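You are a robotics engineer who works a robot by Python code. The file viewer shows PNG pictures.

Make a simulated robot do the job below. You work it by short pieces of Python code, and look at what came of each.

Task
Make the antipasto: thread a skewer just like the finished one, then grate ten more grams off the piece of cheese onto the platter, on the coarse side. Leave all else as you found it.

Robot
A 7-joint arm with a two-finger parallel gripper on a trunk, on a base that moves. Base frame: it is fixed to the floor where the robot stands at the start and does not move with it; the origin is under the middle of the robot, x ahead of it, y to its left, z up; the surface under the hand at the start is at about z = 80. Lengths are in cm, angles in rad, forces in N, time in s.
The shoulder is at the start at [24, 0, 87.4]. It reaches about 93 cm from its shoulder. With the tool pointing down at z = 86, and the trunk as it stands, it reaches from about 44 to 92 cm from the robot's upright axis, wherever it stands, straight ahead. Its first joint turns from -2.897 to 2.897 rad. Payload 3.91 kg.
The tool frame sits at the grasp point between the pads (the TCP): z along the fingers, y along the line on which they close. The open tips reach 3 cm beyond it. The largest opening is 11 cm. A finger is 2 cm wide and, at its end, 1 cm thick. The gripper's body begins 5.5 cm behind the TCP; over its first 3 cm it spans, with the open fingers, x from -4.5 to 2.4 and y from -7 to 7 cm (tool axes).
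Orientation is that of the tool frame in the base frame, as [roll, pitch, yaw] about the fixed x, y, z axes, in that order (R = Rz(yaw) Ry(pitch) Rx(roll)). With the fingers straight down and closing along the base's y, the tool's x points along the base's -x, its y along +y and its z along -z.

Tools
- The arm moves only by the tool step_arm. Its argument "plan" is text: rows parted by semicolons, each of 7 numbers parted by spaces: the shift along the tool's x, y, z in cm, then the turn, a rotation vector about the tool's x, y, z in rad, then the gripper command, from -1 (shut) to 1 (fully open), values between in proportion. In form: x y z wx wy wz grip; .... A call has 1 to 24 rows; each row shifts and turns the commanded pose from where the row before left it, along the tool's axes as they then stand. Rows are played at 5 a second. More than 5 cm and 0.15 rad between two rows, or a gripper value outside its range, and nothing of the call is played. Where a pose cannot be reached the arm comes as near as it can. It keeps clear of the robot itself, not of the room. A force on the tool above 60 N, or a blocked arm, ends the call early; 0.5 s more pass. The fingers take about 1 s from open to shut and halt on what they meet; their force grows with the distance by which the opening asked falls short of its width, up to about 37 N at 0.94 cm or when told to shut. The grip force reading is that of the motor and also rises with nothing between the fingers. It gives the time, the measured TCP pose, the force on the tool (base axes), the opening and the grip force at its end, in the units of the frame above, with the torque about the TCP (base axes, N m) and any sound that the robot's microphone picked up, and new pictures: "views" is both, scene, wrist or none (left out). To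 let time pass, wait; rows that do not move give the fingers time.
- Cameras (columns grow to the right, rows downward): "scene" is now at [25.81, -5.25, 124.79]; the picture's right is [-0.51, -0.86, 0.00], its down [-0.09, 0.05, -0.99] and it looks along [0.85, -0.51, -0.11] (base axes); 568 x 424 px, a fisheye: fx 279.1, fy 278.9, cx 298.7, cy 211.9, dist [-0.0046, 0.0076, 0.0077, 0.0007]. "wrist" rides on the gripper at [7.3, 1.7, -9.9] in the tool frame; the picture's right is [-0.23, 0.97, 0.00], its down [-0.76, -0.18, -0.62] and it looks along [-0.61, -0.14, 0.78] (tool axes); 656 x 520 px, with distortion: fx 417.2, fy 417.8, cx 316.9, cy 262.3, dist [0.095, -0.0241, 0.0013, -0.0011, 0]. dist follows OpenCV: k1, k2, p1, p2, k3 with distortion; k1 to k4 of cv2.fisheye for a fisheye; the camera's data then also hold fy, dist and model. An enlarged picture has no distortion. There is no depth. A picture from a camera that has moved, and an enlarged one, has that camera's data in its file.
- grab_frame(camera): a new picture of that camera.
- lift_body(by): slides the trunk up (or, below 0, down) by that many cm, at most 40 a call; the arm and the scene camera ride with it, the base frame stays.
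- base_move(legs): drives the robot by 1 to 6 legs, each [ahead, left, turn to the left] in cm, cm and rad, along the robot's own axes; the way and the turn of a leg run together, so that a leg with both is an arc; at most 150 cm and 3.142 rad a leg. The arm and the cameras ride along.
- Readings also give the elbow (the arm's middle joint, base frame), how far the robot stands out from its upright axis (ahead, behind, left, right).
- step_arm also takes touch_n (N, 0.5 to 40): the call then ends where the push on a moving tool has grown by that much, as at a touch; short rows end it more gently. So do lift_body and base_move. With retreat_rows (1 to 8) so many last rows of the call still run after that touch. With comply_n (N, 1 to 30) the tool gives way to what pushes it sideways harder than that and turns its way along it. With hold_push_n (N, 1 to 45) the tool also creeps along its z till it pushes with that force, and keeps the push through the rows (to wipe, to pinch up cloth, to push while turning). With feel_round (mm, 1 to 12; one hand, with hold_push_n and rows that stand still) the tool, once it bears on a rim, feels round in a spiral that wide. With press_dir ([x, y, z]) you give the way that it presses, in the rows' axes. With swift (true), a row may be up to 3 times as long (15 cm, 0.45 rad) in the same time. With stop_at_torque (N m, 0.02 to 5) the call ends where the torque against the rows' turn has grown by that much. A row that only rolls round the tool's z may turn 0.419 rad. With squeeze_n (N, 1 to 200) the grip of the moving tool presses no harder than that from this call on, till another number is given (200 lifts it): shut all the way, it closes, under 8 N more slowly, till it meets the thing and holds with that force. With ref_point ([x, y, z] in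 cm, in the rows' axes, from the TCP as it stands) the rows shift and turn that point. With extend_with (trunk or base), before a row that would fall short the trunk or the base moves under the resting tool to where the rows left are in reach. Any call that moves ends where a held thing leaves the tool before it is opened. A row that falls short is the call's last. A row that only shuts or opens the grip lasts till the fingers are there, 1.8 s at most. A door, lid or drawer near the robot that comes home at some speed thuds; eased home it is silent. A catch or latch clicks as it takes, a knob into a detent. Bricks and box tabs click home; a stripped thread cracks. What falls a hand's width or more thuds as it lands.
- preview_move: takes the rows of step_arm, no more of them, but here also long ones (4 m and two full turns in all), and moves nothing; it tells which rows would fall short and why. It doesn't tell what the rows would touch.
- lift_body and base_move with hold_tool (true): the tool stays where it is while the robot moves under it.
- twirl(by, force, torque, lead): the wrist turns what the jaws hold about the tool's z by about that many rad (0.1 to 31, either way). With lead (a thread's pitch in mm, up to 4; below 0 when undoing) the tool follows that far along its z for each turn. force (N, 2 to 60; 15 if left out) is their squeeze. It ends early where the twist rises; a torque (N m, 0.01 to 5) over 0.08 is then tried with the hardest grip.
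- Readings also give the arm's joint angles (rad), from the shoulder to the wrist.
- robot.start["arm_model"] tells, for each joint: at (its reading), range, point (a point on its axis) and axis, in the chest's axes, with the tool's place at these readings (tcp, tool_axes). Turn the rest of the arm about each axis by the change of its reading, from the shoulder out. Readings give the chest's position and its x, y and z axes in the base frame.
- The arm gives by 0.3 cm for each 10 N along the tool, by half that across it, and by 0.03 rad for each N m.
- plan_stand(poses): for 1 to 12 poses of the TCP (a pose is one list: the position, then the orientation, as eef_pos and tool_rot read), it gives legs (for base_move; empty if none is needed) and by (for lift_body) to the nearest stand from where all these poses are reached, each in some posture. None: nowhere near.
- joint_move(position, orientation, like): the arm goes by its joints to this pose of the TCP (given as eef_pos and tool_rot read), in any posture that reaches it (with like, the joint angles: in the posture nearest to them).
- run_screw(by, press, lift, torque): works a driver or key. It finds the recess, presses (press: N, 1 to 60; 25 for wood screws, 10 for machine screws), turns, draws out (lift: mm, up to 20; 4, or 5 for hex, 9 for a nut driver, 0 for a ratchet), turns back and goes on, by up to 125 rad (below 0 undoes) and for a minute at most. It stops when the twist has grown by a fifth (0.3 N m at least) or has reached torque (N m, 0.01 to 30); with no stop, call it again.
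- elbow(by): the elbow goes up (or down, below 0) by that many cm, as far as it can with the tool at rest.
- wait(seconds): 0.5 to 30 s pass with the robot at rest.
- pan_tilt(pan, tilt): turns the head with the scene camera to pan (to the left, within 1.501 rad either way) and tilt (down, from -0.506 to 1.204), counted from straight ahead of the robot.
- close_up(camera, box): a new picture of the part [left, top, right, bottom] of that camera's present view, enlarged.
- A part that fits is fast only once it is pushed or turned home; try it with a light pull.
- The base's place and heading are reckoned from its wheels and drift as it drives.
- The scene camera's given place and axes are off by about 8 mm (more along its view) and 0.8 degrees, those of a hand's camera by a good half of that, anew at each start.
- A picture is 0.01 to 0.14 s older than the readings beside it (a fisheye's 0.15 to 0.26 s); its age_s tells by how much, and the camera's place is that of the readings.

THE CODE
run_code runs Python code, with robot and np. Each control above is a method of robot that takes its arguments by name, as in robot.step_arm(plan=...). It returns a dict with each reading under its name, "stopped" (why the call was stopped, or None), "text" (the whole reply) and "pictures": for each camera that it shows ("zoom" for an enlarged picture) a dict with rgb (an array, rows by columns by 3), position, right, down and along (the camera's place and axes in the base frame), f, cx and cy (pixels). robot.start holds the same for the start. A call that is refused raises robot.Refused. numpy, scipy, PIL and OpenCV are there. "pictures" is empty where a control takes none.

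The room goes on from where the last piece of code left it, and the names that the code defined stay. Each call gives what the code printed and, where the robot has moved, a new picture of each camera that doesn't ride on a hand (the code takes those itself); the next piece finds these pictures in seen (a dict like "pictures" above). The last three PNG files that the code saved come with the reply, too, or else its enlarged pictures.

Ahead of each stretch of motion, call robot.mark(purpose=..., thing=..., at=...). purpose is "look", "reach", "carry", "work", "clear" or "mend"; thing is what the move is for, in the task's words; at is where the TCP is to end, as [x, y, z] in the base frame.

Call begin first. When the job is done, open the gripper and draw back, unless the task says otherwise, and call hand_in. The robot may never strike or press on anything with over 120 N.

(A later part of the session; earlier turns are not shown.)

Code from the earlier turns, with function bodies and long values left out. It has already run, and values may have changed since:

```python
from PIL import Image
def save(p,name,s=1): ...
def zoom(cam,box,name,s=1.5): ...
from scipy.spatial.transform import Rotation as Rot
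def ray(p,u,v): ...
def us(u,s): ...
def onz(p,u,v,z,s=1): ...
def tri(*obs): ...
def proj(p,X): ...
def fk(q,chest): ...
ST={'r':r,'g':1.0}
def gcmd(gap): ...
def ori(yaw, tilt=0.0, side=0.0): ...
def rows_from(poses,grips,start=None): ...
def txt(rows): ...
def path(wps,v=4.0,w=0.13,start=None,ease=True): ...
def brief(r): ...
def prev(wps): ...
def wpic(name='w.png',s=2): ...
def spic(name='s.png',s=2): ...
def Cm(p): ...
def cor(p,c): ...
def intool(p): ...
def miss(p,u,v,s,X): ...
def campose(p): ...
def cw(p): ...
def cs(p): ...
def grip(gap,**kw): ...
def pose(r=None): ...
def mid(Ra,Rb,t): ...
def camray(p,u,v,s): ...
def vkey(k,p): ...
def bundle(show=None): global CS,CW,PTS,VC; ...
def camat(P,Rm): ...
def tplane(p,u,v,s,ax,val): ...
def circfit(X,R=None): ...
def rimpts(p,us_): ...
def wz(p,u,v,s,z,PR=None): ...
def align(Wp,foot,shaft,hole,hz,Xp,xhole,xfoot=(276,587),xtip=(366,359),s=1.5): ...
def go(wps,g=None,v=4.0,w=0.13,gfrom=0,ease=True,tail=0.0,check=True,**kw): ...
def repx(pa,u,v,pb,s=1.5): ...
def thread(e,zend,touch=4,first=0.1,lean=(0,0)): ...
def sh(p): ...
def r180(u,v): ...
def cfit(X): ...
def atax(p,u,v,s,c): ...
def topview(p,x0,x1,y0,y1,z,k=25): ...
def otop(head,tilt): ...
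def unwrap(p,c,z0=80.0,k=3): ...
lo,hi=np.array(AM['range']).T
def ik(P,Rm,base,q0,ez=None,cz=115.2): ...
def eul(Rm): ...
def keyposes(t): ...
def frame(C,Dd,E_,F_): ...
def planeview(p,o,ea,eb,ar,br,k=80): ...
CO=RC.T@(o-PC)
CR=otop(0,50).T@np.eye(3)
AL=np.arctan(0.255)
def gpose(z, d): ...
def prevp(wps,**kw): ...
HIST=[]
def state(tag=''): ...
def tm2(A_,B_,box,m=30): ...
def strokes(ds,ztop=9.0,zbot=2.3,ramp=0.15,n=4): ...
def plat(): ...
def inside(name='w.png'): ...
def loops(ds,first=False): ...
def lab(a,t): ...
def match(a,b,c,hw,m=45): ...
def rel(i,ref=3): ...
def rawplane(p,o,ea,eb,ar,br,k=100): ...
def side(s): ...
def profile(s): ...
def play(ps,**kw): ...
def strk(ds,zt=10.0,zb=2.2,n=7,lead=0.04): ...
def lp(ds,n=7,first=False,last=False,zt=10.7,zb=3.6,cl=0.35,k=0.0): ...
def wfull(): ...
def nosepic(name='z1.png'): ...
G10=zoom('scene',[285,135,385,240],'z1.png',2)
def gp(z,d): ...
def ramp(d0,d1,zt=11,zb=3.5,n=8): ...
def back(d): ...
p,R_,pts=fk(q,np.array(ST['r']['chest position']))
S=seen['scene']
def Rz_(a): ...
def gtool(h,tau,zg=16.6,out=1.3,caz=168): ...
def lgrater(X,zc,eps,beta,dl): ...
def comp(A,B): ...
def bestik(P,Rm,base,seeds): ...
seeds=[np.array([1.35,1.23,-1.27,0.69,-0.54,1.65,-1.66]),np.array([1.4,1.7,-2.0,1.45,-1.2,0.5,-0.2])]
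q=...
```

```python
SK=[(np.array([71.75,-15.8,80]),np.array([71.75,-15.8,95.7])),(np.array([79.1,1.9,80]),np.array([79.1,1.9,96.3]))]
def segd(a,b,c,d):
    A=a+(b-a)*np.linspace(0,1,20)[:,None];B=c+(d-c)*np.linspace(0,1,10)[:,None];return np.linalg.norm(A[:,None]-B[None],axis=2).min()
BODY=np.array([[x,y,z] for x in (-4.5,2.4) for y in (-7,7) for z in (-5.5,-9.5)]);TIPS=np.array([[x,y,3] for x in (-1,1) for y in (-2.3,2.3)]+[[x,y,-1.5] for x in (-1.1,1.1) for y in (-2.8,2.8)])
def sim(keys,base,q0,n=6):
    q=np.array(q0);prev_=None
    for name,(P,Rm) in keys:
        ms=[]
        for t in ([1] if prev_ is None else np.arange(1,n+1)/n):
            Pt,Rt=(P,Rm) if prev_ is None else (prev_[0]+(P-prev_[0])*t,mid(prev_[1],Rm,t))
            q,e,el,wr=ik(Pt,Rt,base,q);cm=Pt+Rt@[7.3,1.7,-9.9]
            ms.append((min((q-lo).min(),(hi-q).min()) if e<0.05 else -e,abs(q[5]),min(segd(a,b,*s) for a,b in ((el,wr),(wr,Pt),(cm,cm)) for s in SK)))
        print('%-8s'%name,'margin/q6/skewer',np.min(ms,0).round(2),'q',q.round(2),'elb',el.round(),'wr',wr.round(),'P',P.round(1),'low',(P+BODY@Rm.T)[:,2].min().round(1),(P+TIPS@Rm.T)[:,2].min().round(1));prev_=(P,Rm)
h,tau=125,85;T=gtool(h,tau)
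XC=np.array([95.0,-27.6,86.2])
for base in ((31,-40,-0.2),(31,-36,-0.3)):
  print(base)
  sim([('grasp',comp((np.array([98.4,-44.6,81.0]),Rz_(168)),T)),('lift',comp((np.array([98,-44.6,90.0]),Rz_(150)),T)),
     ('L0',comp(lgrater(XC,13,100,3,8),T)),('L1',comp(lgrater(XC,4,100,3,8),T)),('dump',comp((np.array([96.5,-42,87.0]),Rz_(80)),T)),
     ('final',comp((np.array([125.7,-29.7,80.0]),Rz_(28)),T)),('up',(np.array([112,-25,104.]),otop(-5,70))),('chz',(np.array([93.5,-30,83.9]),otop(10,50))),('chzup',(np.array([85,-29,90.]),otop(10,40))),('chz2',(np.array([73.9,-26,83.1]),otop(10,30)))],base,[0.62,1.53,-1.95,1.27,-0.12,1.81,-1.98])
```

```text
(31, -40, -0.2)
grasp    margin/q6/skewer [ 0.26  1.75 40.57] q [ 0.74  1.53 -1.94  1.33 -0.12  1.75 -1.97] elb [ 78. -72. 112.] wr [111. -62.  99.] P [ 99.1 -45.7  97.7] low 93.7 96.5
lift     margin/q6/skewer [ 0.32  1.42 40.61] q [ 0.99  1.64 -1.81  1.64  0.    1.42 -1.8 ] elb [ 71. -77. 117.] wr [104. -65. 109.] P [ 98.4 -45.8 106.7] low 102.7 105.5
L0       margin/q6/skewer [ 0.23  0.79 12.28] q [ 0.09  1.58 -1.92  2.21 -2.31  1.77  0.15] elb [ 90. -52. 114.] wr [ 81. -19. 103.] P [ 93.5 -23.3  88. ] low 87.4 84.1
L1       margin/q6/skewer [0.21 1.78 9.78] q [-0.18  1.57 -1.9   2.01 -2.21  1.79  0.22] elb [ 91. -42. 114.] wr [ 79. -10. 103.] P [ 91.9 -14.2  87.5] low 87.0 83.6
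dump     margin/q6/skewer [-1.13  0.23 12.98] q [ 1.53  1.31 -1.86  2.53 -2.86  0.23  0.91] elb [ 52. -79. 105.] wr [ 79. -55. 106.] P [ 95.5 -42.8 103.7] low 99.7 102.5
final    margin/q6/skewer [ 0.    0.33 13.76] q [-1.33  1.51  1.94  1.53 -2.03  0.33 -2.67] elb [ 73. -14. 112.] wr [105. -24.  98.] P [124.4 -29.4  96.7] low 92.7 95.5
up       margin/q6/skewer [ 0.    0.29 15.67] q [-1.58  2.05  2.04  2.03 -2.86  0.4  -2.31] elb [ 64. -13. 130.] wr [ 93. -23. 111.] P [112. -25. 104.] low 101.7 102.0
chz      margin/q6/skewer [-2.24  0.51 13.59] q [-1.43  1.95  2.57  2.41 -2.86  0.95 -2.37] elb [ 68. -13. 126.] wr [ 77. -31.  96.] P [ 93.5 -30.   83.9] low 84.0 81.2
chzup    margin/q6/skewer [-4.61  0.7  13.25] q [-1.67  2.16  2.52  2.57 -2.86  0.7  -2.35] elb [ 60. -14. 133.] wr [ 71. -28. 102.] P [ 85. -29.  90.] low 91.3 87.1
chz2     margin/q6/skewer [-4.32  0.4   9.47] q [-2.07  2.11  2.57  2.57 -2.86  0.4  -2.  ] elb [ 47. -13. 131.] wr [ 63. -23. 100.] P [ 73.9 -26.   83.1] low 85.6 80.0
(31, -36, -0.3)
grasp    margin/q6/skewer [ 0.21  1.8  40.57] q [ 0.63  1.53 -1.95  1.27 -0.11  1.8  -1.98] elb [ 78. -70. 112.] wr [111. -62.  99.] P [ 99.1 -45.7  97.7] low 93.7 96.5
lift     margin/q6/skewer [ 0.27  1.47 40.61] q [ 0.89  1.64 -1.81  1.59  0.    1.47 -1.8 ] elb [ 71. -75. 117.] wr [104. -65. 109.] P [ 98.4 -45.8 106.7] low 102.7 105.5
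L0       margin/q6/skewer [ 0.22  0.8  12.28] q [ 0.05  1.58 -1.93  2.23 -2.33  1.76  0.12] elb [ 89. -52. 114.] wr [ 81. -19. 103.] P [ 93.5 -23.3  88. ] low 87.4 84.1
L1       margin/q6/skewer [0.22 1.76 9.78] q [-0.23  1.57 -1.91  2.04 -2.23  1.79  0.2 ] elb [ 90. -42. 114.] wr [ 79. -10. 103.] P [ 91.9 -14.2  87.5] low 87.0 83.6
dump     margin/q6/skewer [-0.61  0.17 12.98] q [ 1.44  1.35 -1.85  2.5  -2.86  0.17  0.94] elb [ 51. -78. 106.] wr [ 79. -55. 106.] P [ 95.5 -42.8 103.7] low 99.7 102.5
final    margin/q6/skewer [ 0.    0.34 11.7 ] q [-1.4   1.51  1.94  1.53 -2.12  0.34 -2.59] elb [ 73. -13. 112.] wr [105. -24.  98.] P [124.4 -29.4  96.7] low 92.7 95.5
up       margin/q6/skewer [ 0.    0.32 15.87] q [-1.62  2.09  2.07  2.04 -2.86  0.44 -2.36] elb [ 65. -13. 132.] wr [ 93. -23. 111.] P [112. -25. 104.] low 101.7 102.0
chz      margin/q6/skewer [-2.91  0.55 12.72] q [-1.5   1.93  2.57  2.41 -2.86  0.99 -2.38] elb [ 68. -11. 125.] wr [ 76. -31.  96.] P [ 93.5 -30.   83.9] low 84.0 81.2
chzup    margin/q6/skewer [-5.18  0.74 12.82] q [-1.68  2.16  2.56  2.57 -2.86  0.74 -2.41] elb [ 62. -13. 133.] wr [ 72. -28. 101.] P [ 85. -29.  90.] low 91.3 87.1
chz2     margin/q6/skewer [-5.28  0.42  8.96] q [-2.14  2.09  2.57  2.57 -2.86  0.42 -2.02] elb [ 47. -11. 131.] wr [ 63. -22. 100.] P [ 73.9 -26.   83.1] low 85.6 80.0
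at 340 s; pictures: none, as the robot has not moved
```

```python
def simq(keys,base,q0,n=3):
    q=np.array(q0);prev_=None;out=[]
    for name,(P,Rm) in keys:
        ms=[]
        for t in ([1] if prev_ is None else np.arange(1,n+1)/n):
            Pt,Rt=(P,Rm) if prev_ is None else (prev_[0]+(P-prev_[0])*t,mid(prev_[1],Rm,t))
            q,e,el,wr=ik(Pt,Rt,base,q);ms.append(min((q-lo).min(),(hi-q).min()) if e<0.05 else -e)
        out.append(min(ms));prev_=(P,Rm)
        if out[-1]<0: break
    return out
XC=np.array([91.0,-30.5,86.2])
def keys(h):
    T=gtool(h,85,out=0.5)
    return [('grasp',comp((np.array([98.4,-44.6,81.0]),Rz_(168)),T)),('lift',comp((np.array([97,-44.6,89.0]),Rz_(160)),T)),
     ('L0',comp(lgrater(XC,13,172,4,10),T)),('L1',comp(lgrater(XC,4,172,4,10),T)),('dump',comp((np.array([96.5,-42,87.0]),Rz_(150)),T)),
     ('final',comp((np.array([125.7,-29.7,80.0]),Rz_(32)),T))]
for h in (95,105,115):
    res=[]
    for bx in (19,24,29):
        for by in (-12,-20,-28,-36):
            for bh in (-0.45,-0.2):
                o=simq(keys(h),(bx,by,bh),[0.62,1.53,-1.95,1.27,-0.12,1.81,-1.98]);res.append((round(min(o),2),bx,by,bh,np.round(o,2).tolist()))
    res.sort(key=lambda a:-a[0]);print(h);[print('  ',a) for a in res[:9]]
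```

```text
95
   (np.float64(0.0), 19, -28, -0.2, [0.31, 0.41, 0.0, 0.0, 0.03, 0.0])
   (np.float64(0.0), 24, -28, -0.45, [0.55, 0.54, 0.0, 0.0, 0.08, 0.33])
   (np.float64(0.0), 29, -28, -0.45, [0.63, 0.54, 0.0, 0.0, 0.1, 0.42])
   (np.float64(-0.06), 24, -28, -0.2, [0.43, 0.5, 0.0, -0.06])
   (np.float64(-0.06), 29, -20, -0.45, [0.41, 0.48, -0.06])
   (np.float64(-0.11), 24, -20, -0.45, [0.32, 0.4, 0.0, -0.11])
   (np.float64(-0.36), 19, -20, -0.45, [0.12, 0.27, 0.0, 0.0, 0.0, -0.36])
   (np.float64(-0.36), 29, -12, -0.2, [-0.36])
   (np.float64(-0.4), 19, -20, -0.2, [-0.4])
105
   (np.float64(0.1), 24, -28, -0.2, [0.21, 0.29, 0.1, 0.1, 0.31, 0.59])
   (np.float64(0.01), 19, -28, -0.2, [0.01, 0.15, 0.01, 0.09, 0.28, 0.46])
   (np.float64(0.0), 19, -28, -0.45, [0.14, 0.27, 0.33, 0.23, 0.39, 0.0])
   (np.float64(0.0), 24, -20, -0.45, [0.08, 0.17, 0.0, 0.0, 0.25, 0.57])
   (np.float64(0.0), 24, -36, -0.45, [0.53, 0.54, 0.0, 0.0, 0.31, 0.0])
   (np.float64(0.0), 29, -20, -0.45, [0.21, 0.28, 0.0, 0.0, 0.26, 0.58])
   (np.float64(0.0), 29, -28, -0.2, [0.31, 0.37, 0.15, 0.0, 0.26, 0.51])
   (np.float64(-0.08), 24, -28, -0.45, [0.33, 0.4, 0.34, 0.1, 0.0, -0.08])
   (np.float64(-0.16), 24, -36, -0.2, [0.43, 0.5, 0.27, 0.04, 0.0, -0.16])
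115
   (np.float64(0.04), 24, -36, -0.45, [0.31, 0.38, 0.27, 0.04, 0.32, 0.53])
   (np.float64(0.03), 19, -36, -0.2, [0.03, 0.15, 0.36, 0.11, 0.45, 0.48])
   (np.float64(0.03), 24, -28, -0.45, [0.1, 0.19, 0.28, 0.03, 0.37, 0.58])
   (np.float64(0.0), 19, -36, -0.45, [0.09, 0.22, 0.42, 0.17, 0.48, 0.0])
   (np.float64(-0.08), 24, -28, -0.2, [-0.08])
   (np.float64(-0.55), 29, -20, -0.45, [0.01, 0.08, 0.2, -0.55])
   (np.float64(-0.66), 24, -36, -0.2, [0.22, 0.29, 0.21, -0.66])
   (np.float64(-1.61), 19, -28, -0.45, [-1.61])
   (np.float64(-2.05), 29, -20, -0.2, [-2.05])
at 340 s; pictures: none, as the robot has not moved
```

```python
for h,base in ((105,(21,-28,-0.4)),(105,(24,-28,-0.2)),(110,(21,-33,-0.35))):
    print(h,base);sim(keys(h),base,[0.62,1.53,-1.95,1.27,-0.12,1.81,-1.98])
```

```text
105 (21, -28, -0.4)
grasp    margin/q6/skewer [ 0.22  1.79 39.73] q [ 0.41  1.54 -2.08  0.85  0.14  1.79 -2.  ] elb [ 70. -61. 112.] wr [104. -65.  99.] P [ 98.5 -45.1  97.6] low 93.6 96.4
lift     margin/q6/skewer [ 0.27  1.54 39.62] q [ 0.63  1.63 -1.88  1.2   0.1   1.54 -1.84] elb [ 65. -66. 116.] wr [100. -65. 107.] P [ 97.1 -45.1 105.6] low 101.6 104.4
L0       margin/q6/skewer [ 0.24  0.26 19.92] q [ 0.87  1.52 -2.03  2.15 -1.33  0.26 -2.64] elb [ 57. -71. 112.] wr [ 79. -46.  98.] P [ 86.8 -30.3  87.2] low 84.0 83.5
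L1       margin/q6/skewer [ 0.17  0.23 14.48] q [ 1.02  1.52 -2.16  2.4  -1.98  0.23 -2.11] elb [ 51. -72. 111.] wr [ 70. -44.  98.] P [ 77.6 -29.   86.6] low 83.4 82.8
dump     margin/q6/skewer [ 0.3   0.39 17.92] q [ 0.74  1.6  -1.86  1.43  0.08  1.24 -1.84] elb [ 61. -69. 115.] wr [ 95. -63. 105.] P [ 96.5 -42.5 103.6] low 99.6 102.4
final    margin/q6/skewer [ 0.43  0.34 25.26] q [-0.34  1.53 -2.14  0.78  0.32 -1.19 -1.15] elb [ 79. -36. 112.] wr [108. -19.  98.] P [125.3 -29.4  96.6] low 92.6 95.4
105 (24, -28, -0.2)
grasp    margin/q6/skewer [ 0.21  1.79 39.73] q [ 0.78  1.53 -2.01  0.99  0.03  1.79 -1.99] elb [ 70. -61. 112.] wr [104. -65.  99.] P [ 98.5 -45.1  97.6] low 93.6 96.4
lift     margin/q6/skewer [ 0.25  1.59 39.62] q [ 0.98  1.63 -1.86  1.28  0.05  1.59 -1.84] elb [ 64. -65. 116.] wr [100. -65. 107.] P [ 97.1 -45.1 105.6] low 101.6 104.4
L0       margin/q6/skewer [ 0.1   0.33 19.92] q [ 1.27  1.52 -2.06  2.23 -1.16  0.33 -2.91] elb [ 54. -68. 112.] wr [ 79. -46.  98.] P [ 86.8 -30.3  87.2] low 84.0 83.5
L1       margin/q6/skewer [ 0.1   0.29 14.48] q [ 1.47  1.52 -2.2   2.46 -1.5   0.29 -2.72] elb [ 47. -69. 111.] wr [ 70. -44.  98.] P [ 77.6 -29.   86.6] low 83.4 82.8
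dump     margin/q6/skewer [ 0.2   0.49 17.92] q [ 1.09  1.6  -1.86  1.5   0.04  1.3  -1.84] elb [ 61. -66. 115.] wr [ 95. -63. 105.] P [ 96.5 -42.5 103.6] low 99.6 102.4
final    margin/q6/skewer [ 0.58  0.31 28.69] q [ 0.12  1.52 -1.97  1.16  0.12 -1.35 -1.19] elb [ 83. -41. 112.] wr [108. -19.  98.] P [125.3 -29.4  96.6] low 92.6 95.4
110 (21, -33, -0.35)
grasp    margin/q6/skewer [ 0.23  1.78 39.75] q [ 0.41  1.54 -2.06  0.89  0.11  1.78 -2.  ] elb [ 72. -64. 112.] wr [106. -64.  99.] P [ 98.6 -45.1  97.6] low 93.6 96.4
lift     margin/q6/skewer [ 0.27  1.54 39.64] q [ 0.63  1.63 -1.88  1.22  0.08  1.54 -1.84] elb [ 67. -69. 116.] wr [101. -65. 107.] P [ 97.1 -45.1 105.6] low 101.6 104.4
L0       margin/q6/skewer [ 0.36  0.32 19.24] q [ 0.82  1.54 -2.02  2.21 -2.    0.32 -1.91] elb [ 61. -73. 112.] wr [ 79. -44. 100.] P [ 86.8 -30.3  87.3] low 84.8 83.4
L1       margin/q6/skewer [ 0.11  0.33 14.45] q [ 0.91  1.54 -2.15  2.46 -2.57  0.38 -1.43] elb [ 57. -75. 112.] wr [ 70. -43.  99.] P [ 77.6 -29.   86.6] low 84.1 82.8
dump     margin/q6/skewer [ 0.24  0.38 17.9 ] q [ 0.73  1.6  -1.86  1.44  0.07  1.25 -1.84] elb [ 63. -71. 115.] wr [ 97. -63. 105.] P [ 96.5 -42.5 103.6] low 99.6 102.4
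final    margin/q6/skewer [ 0.47  0.31 27.11] q [-0.3   1.53 -2.1   0.83  0.26 -1.17 -1.16] elb [ 80. -40. 112.] wr [107. -21.  98.] P [125.3 -29.5  96.6] low 92.6 95.4
at 340 s; pictures: none, as the robot has not moved
```

```python
Rq=otop(3,50);OQ=np.array([92.3,-30.1,80.85]);PQ=OQ-Rq@CO;print(PQ,(Rq@CR).round(3))
robot.mark(purpose='carry',thing='piece of cheese',at=[float(x) for x in PQ])
P0,R0_=ST['cmd']
go([(P0+[-1.3,0.8,2.2],mid(R0_,Rq,0.15)),(np.array([89.5,-34.5,90.0]),mid(R0_,Rq,0.7)),(PQ+[0,0,4.0],Rq),(PQ+[0,0,1.7],Rq)],v=3)
W50=wpic();k=zoom('scene',[285,160,365,240],'z1.png',2)
```

```text
[ 93.822 -30.02   83.889] [[ 0.999 -0.052 -0.   ]
 [ 0.052  0.999  0.   ]
 [-0.     0.     1.   ]]
t 342.6 pos [93.93, -30.04, 85.23] rot [-3.137, -0.867, 0.047] F [-0.3, 0.1, -1.9] T [-0.01, 0.03, 0.0] gap 4.37 30.2 
 q [1.189, 1.906, -2.403, 1.721, -0.958, -0.136, -0.239] elb [52.88, -30.18, 124.48] stop None
  >> joints allow a turn about the tool's z of: [6.283, -3.142]
 err [ 0.102 -0.038 -0.263] [0.003 0.004 0.   ] rows 8
at 344 s; pictures: scene, w.png, z1.png
```

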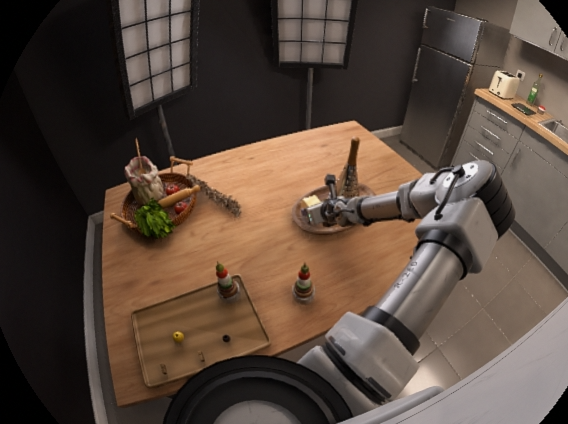

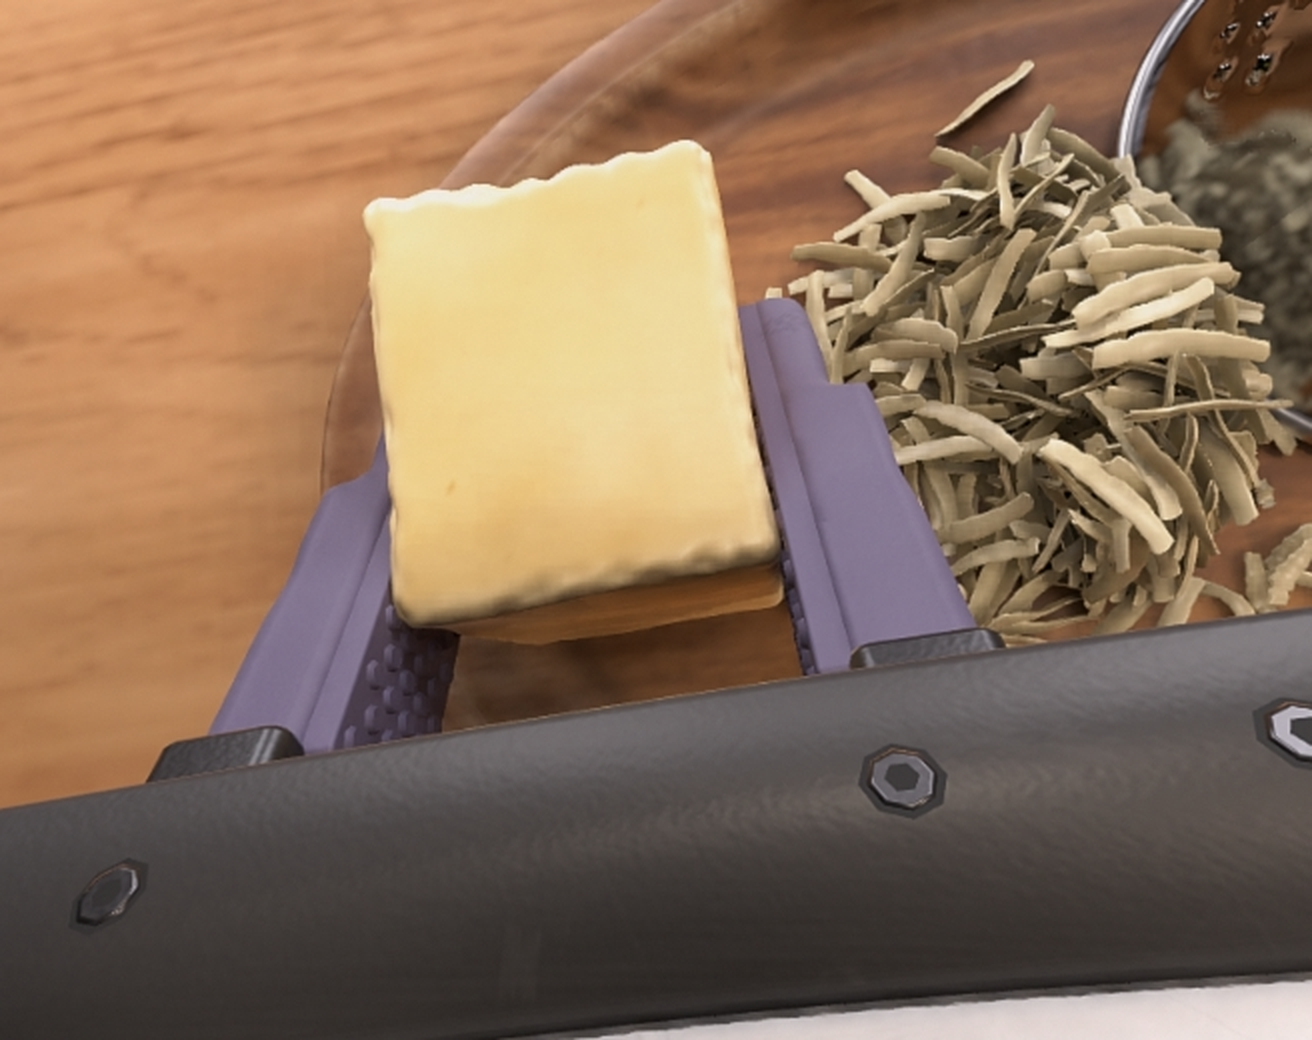

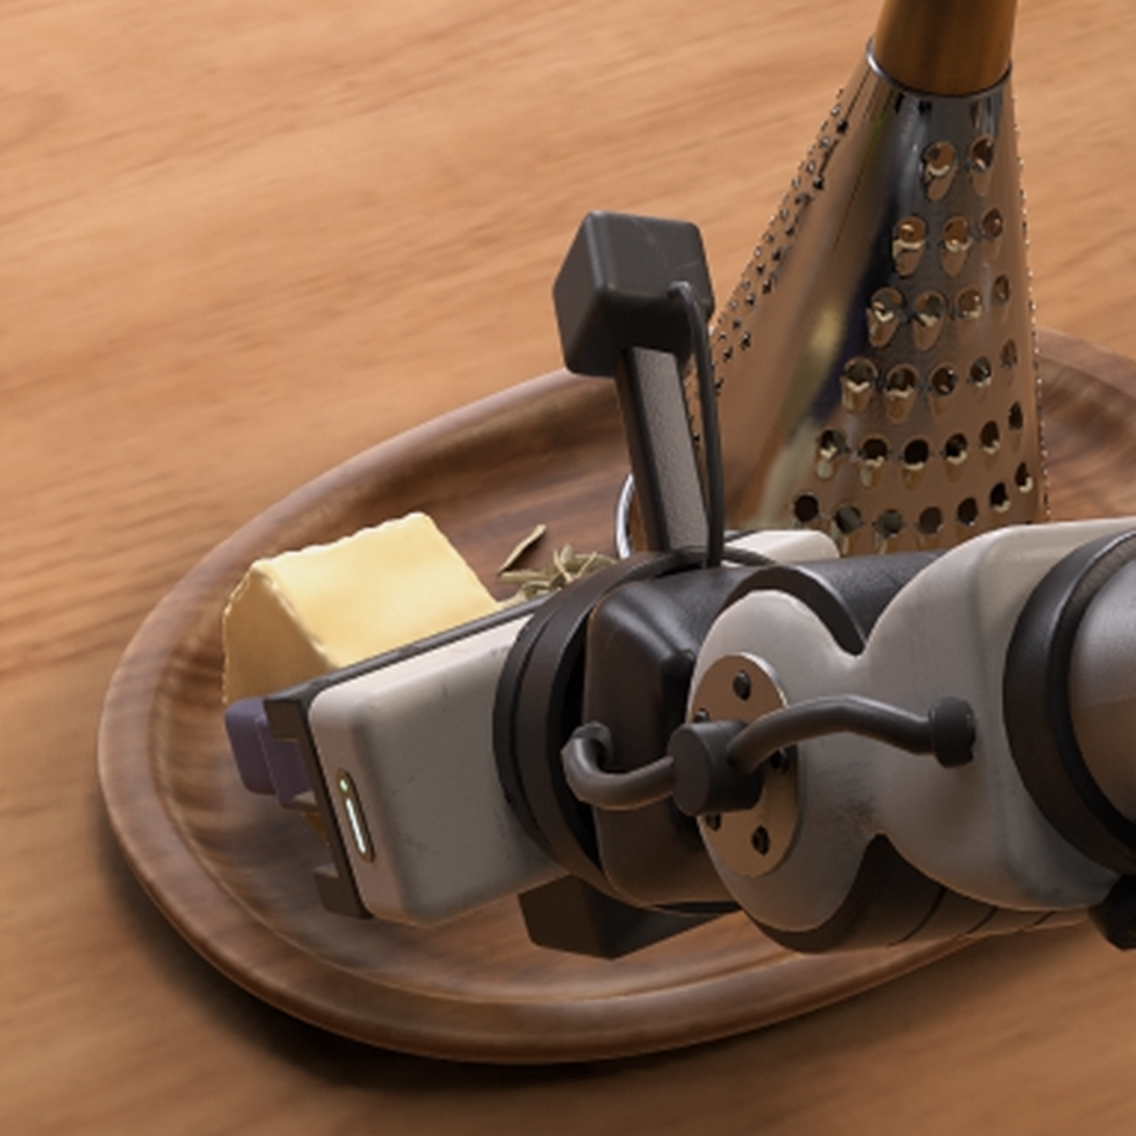

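```python
go([(PQ+[0,0,-0.1],Rq)],v=0.25,ease=False,touch_n=2.5)
P,Rm=pose();print(P+Rm@CO)
W51=wpic()
```

```text
t 345.8 pos [93.8, -30.12, 83.94] rot [-3.138, -0.867, 0.047] F [-0.2, -0.6, 0.5] T [0.01, 0.04, 0.01] gap 4.37 29.9 
 q [1.176, 1.878, -2.421, 1.703, -0.958, -0.152, -0.251] elb [53.17, -30.23, 123.34] stop stopped in row 8: the force on the tool changed by as much as was asked; the commanded pose now lies on the row's line, as far along as the tool got
  >> joints allow a turn about the tool's z of: [6.283, -2.967]
  >> stopped in row 8: the force on the tool changed by as much as was asked; the commanded pose now lies on the row's line, as far along as the tool got
 err [ 0.047 -0.069  0.206] [ 0.003  0.005 -0.002] rows 8
[ 92.333 -30.157  80.963]
at 346 s; pictures: scene, w.png
```

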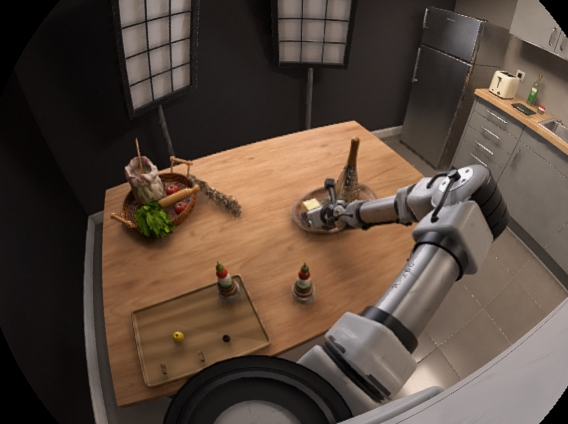

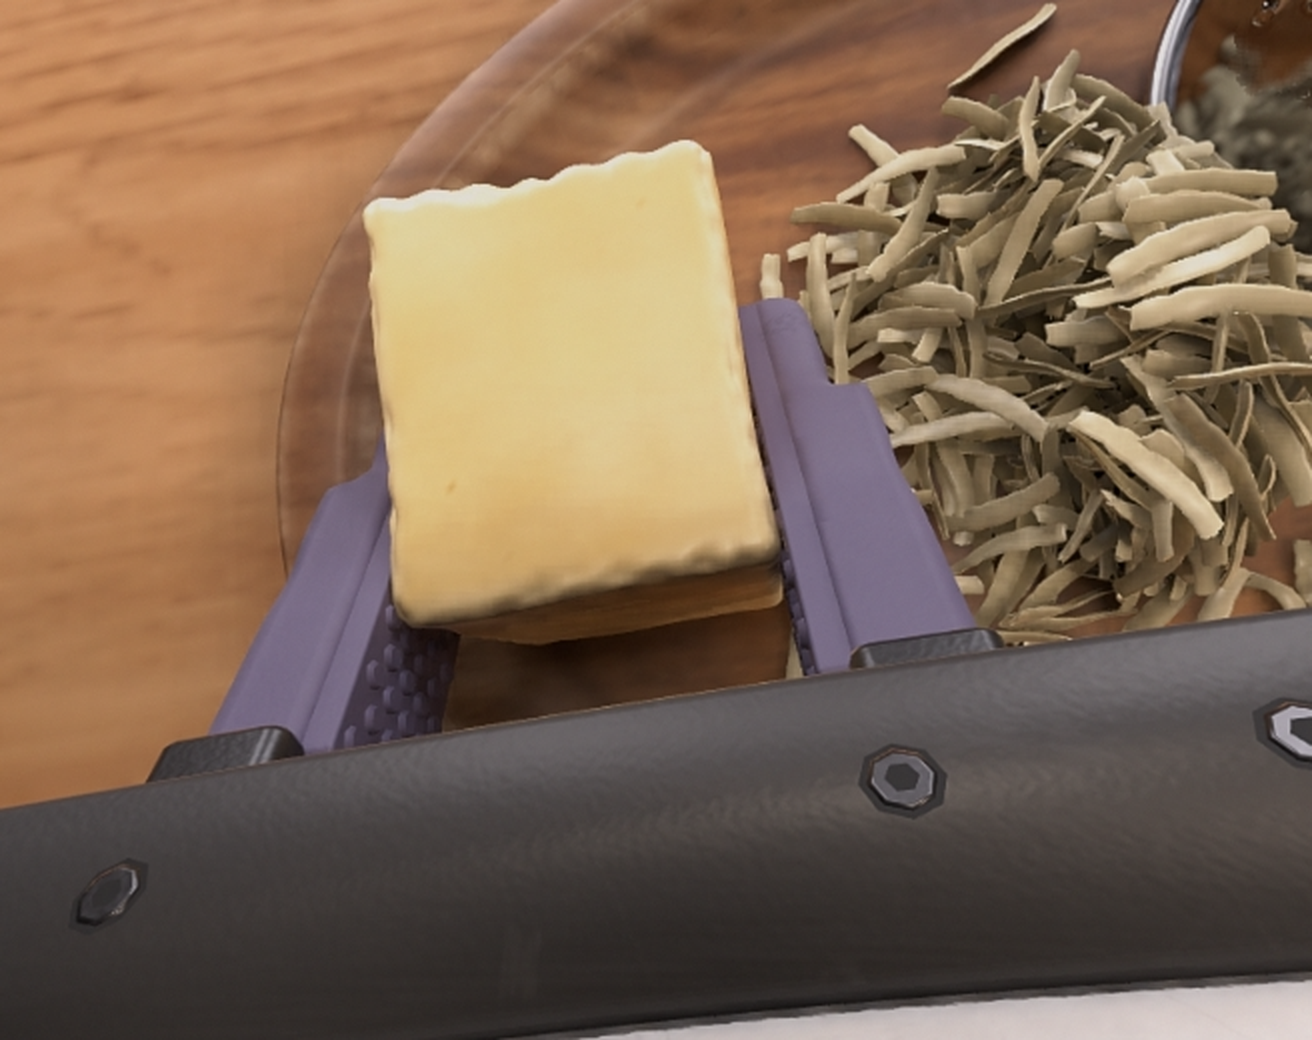

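```python
POSEQ=pose()
robot.mark(purpose='clear',thing='piece of cheese',at=[86,-30,100])
grip(5.3)
P,Rm=pose()
go([(P+[-1.0,0,3],Rq),(P+[-2.5,0,7.5],otop(5,48)),(np.array([86,-30,100.]),otop(25,42))],v=3.5)
W52=wpic();K7=zoom('scene',[285,135,385,240],'z1.png',2);K7b=zoom('scene',[295,185,335,225],'z2.png',2)
def gtool(h,tau,zg=16.6,out=1.0,caz=168):
    Rt=ori(h-caz,tau);return np.array([0,0,zg])-out*Rt[:,2],Rt
XC=np.array([92.4,-30.2,86.2])
def keys(h,eps=186):
    T=gtool(h,88)
    return [('grasp',comp((np.array([98.4,-44.6,81.0]),Rz_(168)),T)),('lift',comp((np.array([97,-44.6,89.0]),Rz_(160)),T)),
     ('L0',comp(lgrater(XC,12.5,eps,8,10),T)),('L1',comp(lgrater(XC,3.5,eps,8,10),T)),('dump',comp((np.array([96.5,-42,87.0]),Rz_(150)),T)),
     ('final',comp((np.array([125.7,-29.7,80.0]),Rz_(32)),T))]
for h,base in ((110,(22,-33,-0.35)),(115,(24,-36,-0.35))):
    print(h,base);sim(keys(h),base,[0.62,1.53,-1.95,1.27,-0.12,1.81,1.15])
```

```text
t 347.1 pos [93.81, -30.1, 83.94] rot [-3.137, -0.867, 0.047] F [0.0, 0.4, -0.4] T [-0.03, 0.03, 0.01] gap 5.29 0.0 
 q [1.176, 1.878, -2.421, 1.703, -0.96, -0.152, -0.251] elb [53.17, -30.23, 123.34] stop None
  >> mean force: [-0.46, -0.41, -0.08]
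  >> joints allow a turn about the tool's z of: [6.283, -2.967]
t 349.2 pos [85.96, -30.14, 99.82] rot [3.137, -0.735, 0.442] F [0.3, 0.1, 0.3] T [-0.01, -0.02, 0.0] gap 5.29 0.1 
 q [1.641, 1.812, -1.765, 1.81, -0.913, 0.7, -0.71] elb [38.27, -32.13, 123.08] stop None
  >> joints allow a turn about the tool's z of: [0.873, -2.443]
 err [-0.085 -0.081 -0.177] [-0.001 -0.002  0.004] rows 6
110 (22, -33, -0.35)
grasp    margin/q6/skewer [ 0.21  1.8  40.21] q [ 0.43  1.52 -2.05  0.91  0.13  1.8   1.14] elb [ 72. -64. 112.] wr [106. -65.  98.] P [ 98.7 -45.5  97.6] low 95.4 96.5
lift     margin/q6/skewer [ 0.26  1.55 40.09] q [ 0.65  1.62 -1.88  1.25  0.12  1.55  1.29] elb [ 67. -70. 116.] wr [101. -66. 106.] P [ 97.2 -45.6 105.6] low 103.4 104.5
L0       margin/q6/skewer [ 0.48  0.43 22.29] q [ 0.82  1.53 -1.99  2.09 -1.13  0.43  0.19] elb [ 62. -73. 112.] wr [ 83. -47. 100.] P [ 87.6 -31.4  87.2] low 83.9 83.4
L1       margin/q6/skewer [ 0.23  0.38 17.93] q [ 1.01  1.53 -2.1   2.33 -1.42  0.38  0.36] elb [ 55. -76. 112.] wr [ 74. -48.  98.] P [ 78.5 -32.4  85.9] low 82.6 82.1
dump     margin/q6/skewer [ 0.38  0.57 20.8 ] q [ 0.76  1.59 -1.87  1.47  0.11  1.26  1.27] elb [ 64. -72. 115.] wr [ 97. -63. 104.] P [ 96.5 -43.  103.6] low 101.4 102.5
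final    margin/q6/skewer [ 0.48  0.37 27.55] q [-0.26  1.51 -2.06  0.92  0.15 -1.26  2.  ] elb [ 81. -41. 111.] wr [106. -20.  97.] P [124.8 -29.3  96.6] low 94.4 95.5
115 (24, -36, -0.35)
grasp    margin/q6/skewer [ 0.24  1.77 40.24] q [ 0.44  1.52 -2.01  1.02  0.07  1.77  1.15] elb [ 74. -67. 112.] wr [107. -64.  98.] P [ 98.8 -45.5  97.6] low 95.4 96.5
lift     margin/q6/skewer [ 0.28  1.55 40.13] q [ 0.64  1.62 -1.87  1.32  0.09  1.55  1.29] elb [ 69. -72. 116.] wr [103. -65. 106.] P [ 97.3 -45.6 105.6] low 103.4 104.5
L0       margin/q6/skewer [ 0.37  0.42 22.23] q [ 0.77  1.55 -1.99  2.2  -1.62  0.42  0.72] elb [ 65. -75. 113.] wr [ 83. -46. 101.] P [ 87.6 -31.4  87.3] low 84.7 83.4
L1       margin/q6/skewer [ 0.13  0.4  17.87] q [ 0.93  1.54 -2.12  2.44 -2.01  0.4   0.99] elb [ 60. -78. 112.] wr [ 74. -47. 100.] P [ 78.4 -32.4  86. ] low 83.4 82.1
dump     margin/q6/skewer [ 0.27  0.52 20.75] q [ 0.74  1.59 -1.87  1.52  0.09  1.27  1.27] elb [ 66. -74. 115.] wr [ 99. -63. 104.] P [ 96.6 -43.  103.6] low 101.4 102.5
final    margin/q6/skewer [ 0.4   0.35 30.03] q [-0.21  1.5  -2.01  1.07  0.07 -1.29  1.99] elb [ 82. -46. 111.] wr [106. -22.  97.] P [124.8 -29.3  96.6] low 94.4 95.5
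at 351 s; pictures: scene, w.png, z1.png, z2.png
```

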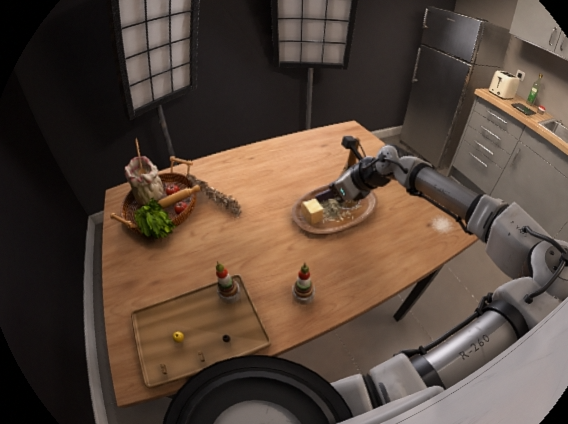

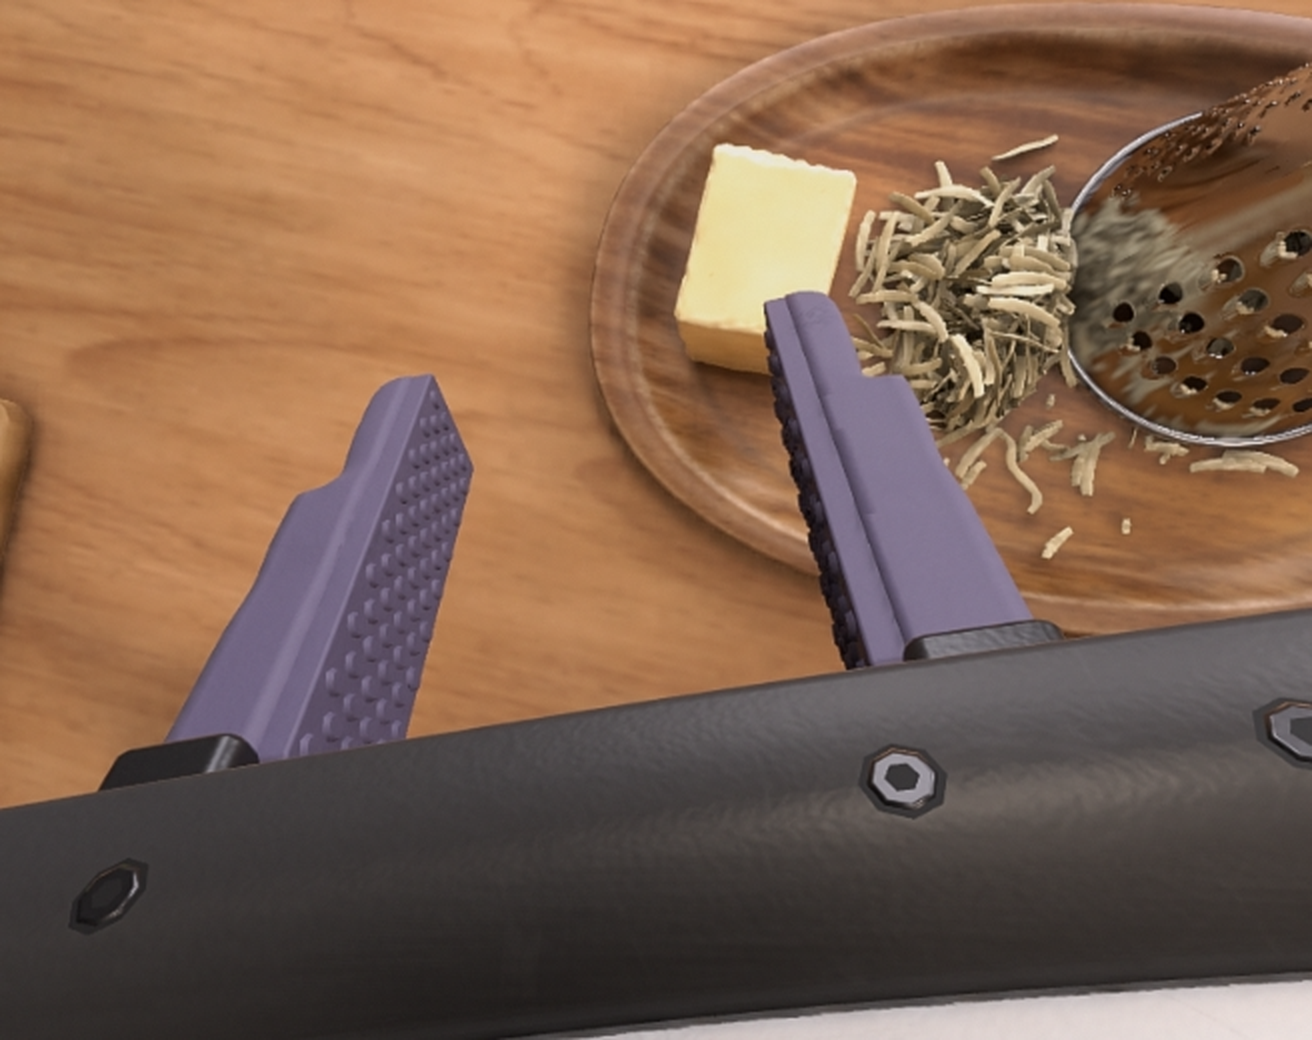

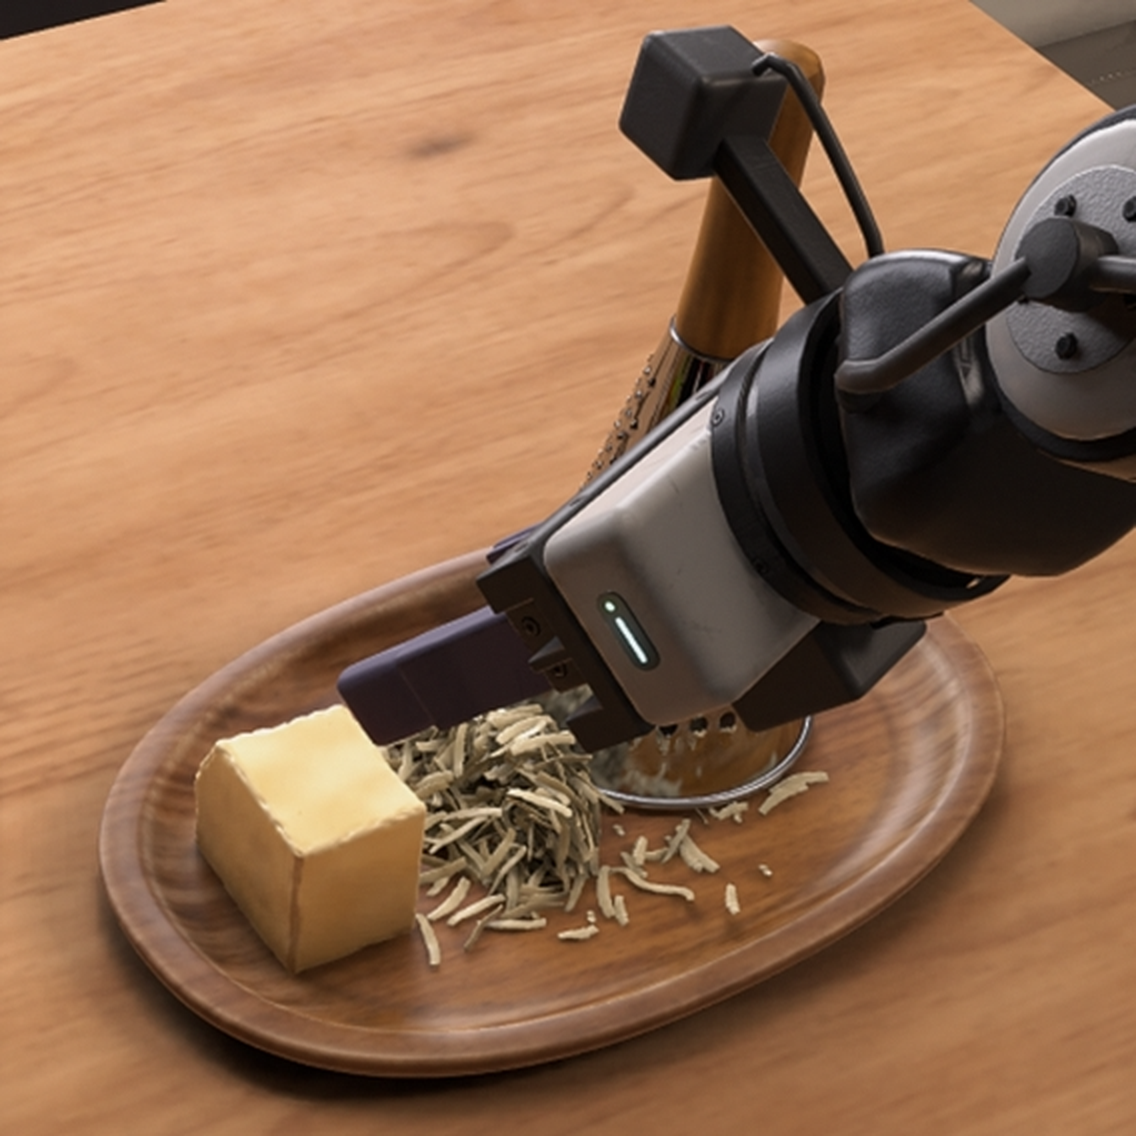

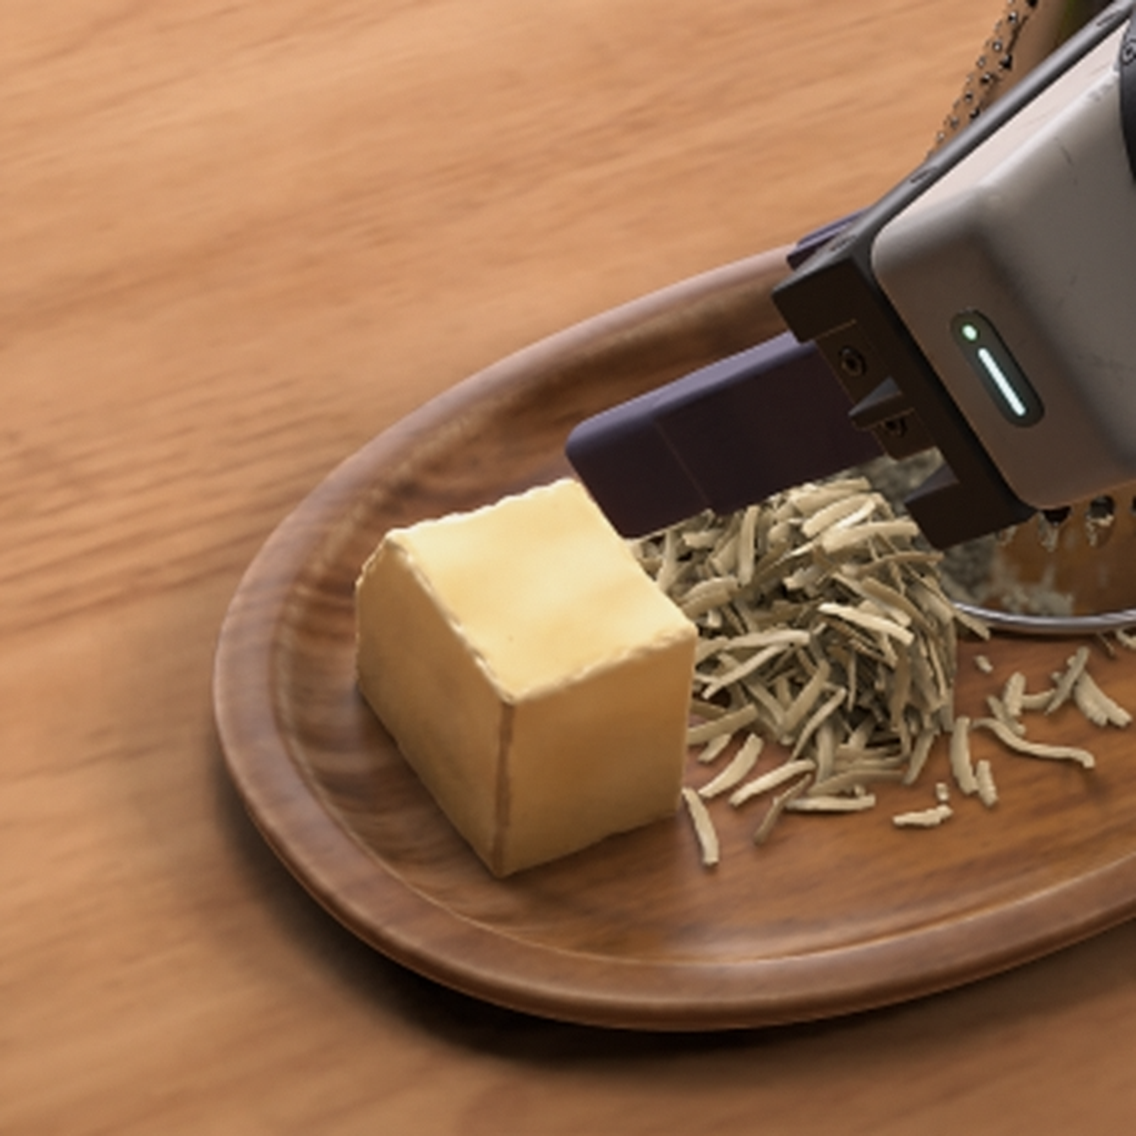

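```python
robot.mark(purpose='reach',thing='grater',at=[98.7,-45.5,97.6])
r=robot.base_move(legs=[[12.8,-37.6,-0.217]]);ST['r']=r;ST['cmd']=None;print(r['text'])
r=robot.pan_tilt(pan=0.4,tilt=0.8);ST['r']=r
S6=spic()
```

```text
t: 354.9
eef_pos: [80.06, -82.54, 99.78]
tool_rot: [3.141, -0.735, 0.218]
contact_force: [0.0, 0.0, -0.1]
torque: [-0.02, -0.01, -0.01]
finger_gap: 5.29
finger_force: 0.0
joint angles: [1.639, 1.81, -1.766, 1.808, -0.911, 0.7, -0.71]
elbow: [33.01, -73.95, 123.08]
trunk travel left (down, up): [-66.6, 1.7]
robot x, y, heading: [21.93, -32.22, -0.353]
stands out: [76.2, 34.0, 34.0, 42.6]
chest position: [35.13, -37.1, 115.09]
chest axes: [[0.938, -0.3467, 0.0003], [0.3467, 0.938, -0.0002], [-0.0002, 0.0003, 1.0]]
head pan, tilt: [-0.302, 0.799]
at 357 s; pictures: scene, s.png
```

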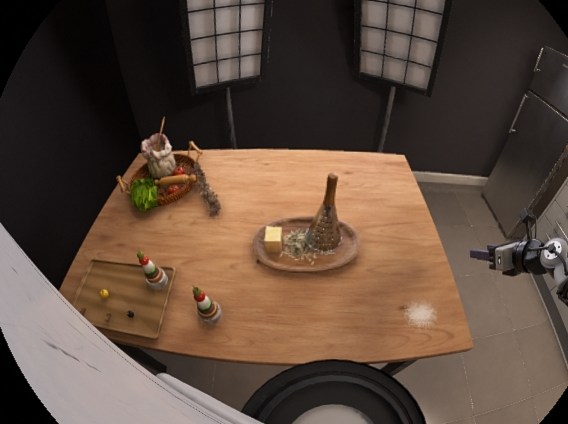

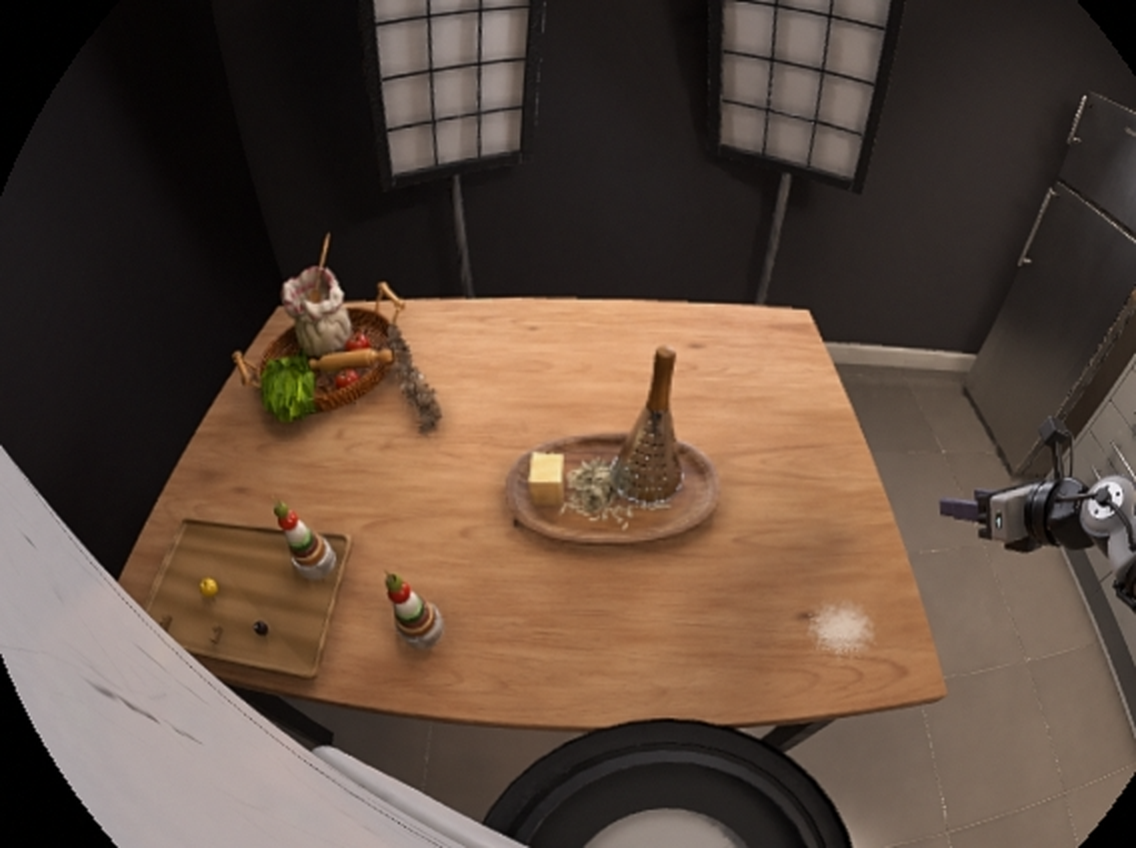

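```python
G11=zoom('scene',[248,165,364,280],'z1.png',2);K8=zoom('scene',[254,220,294,260],'z2.png',2)
```

```text
at 362 s; pictures: z1.png, z2.png
```

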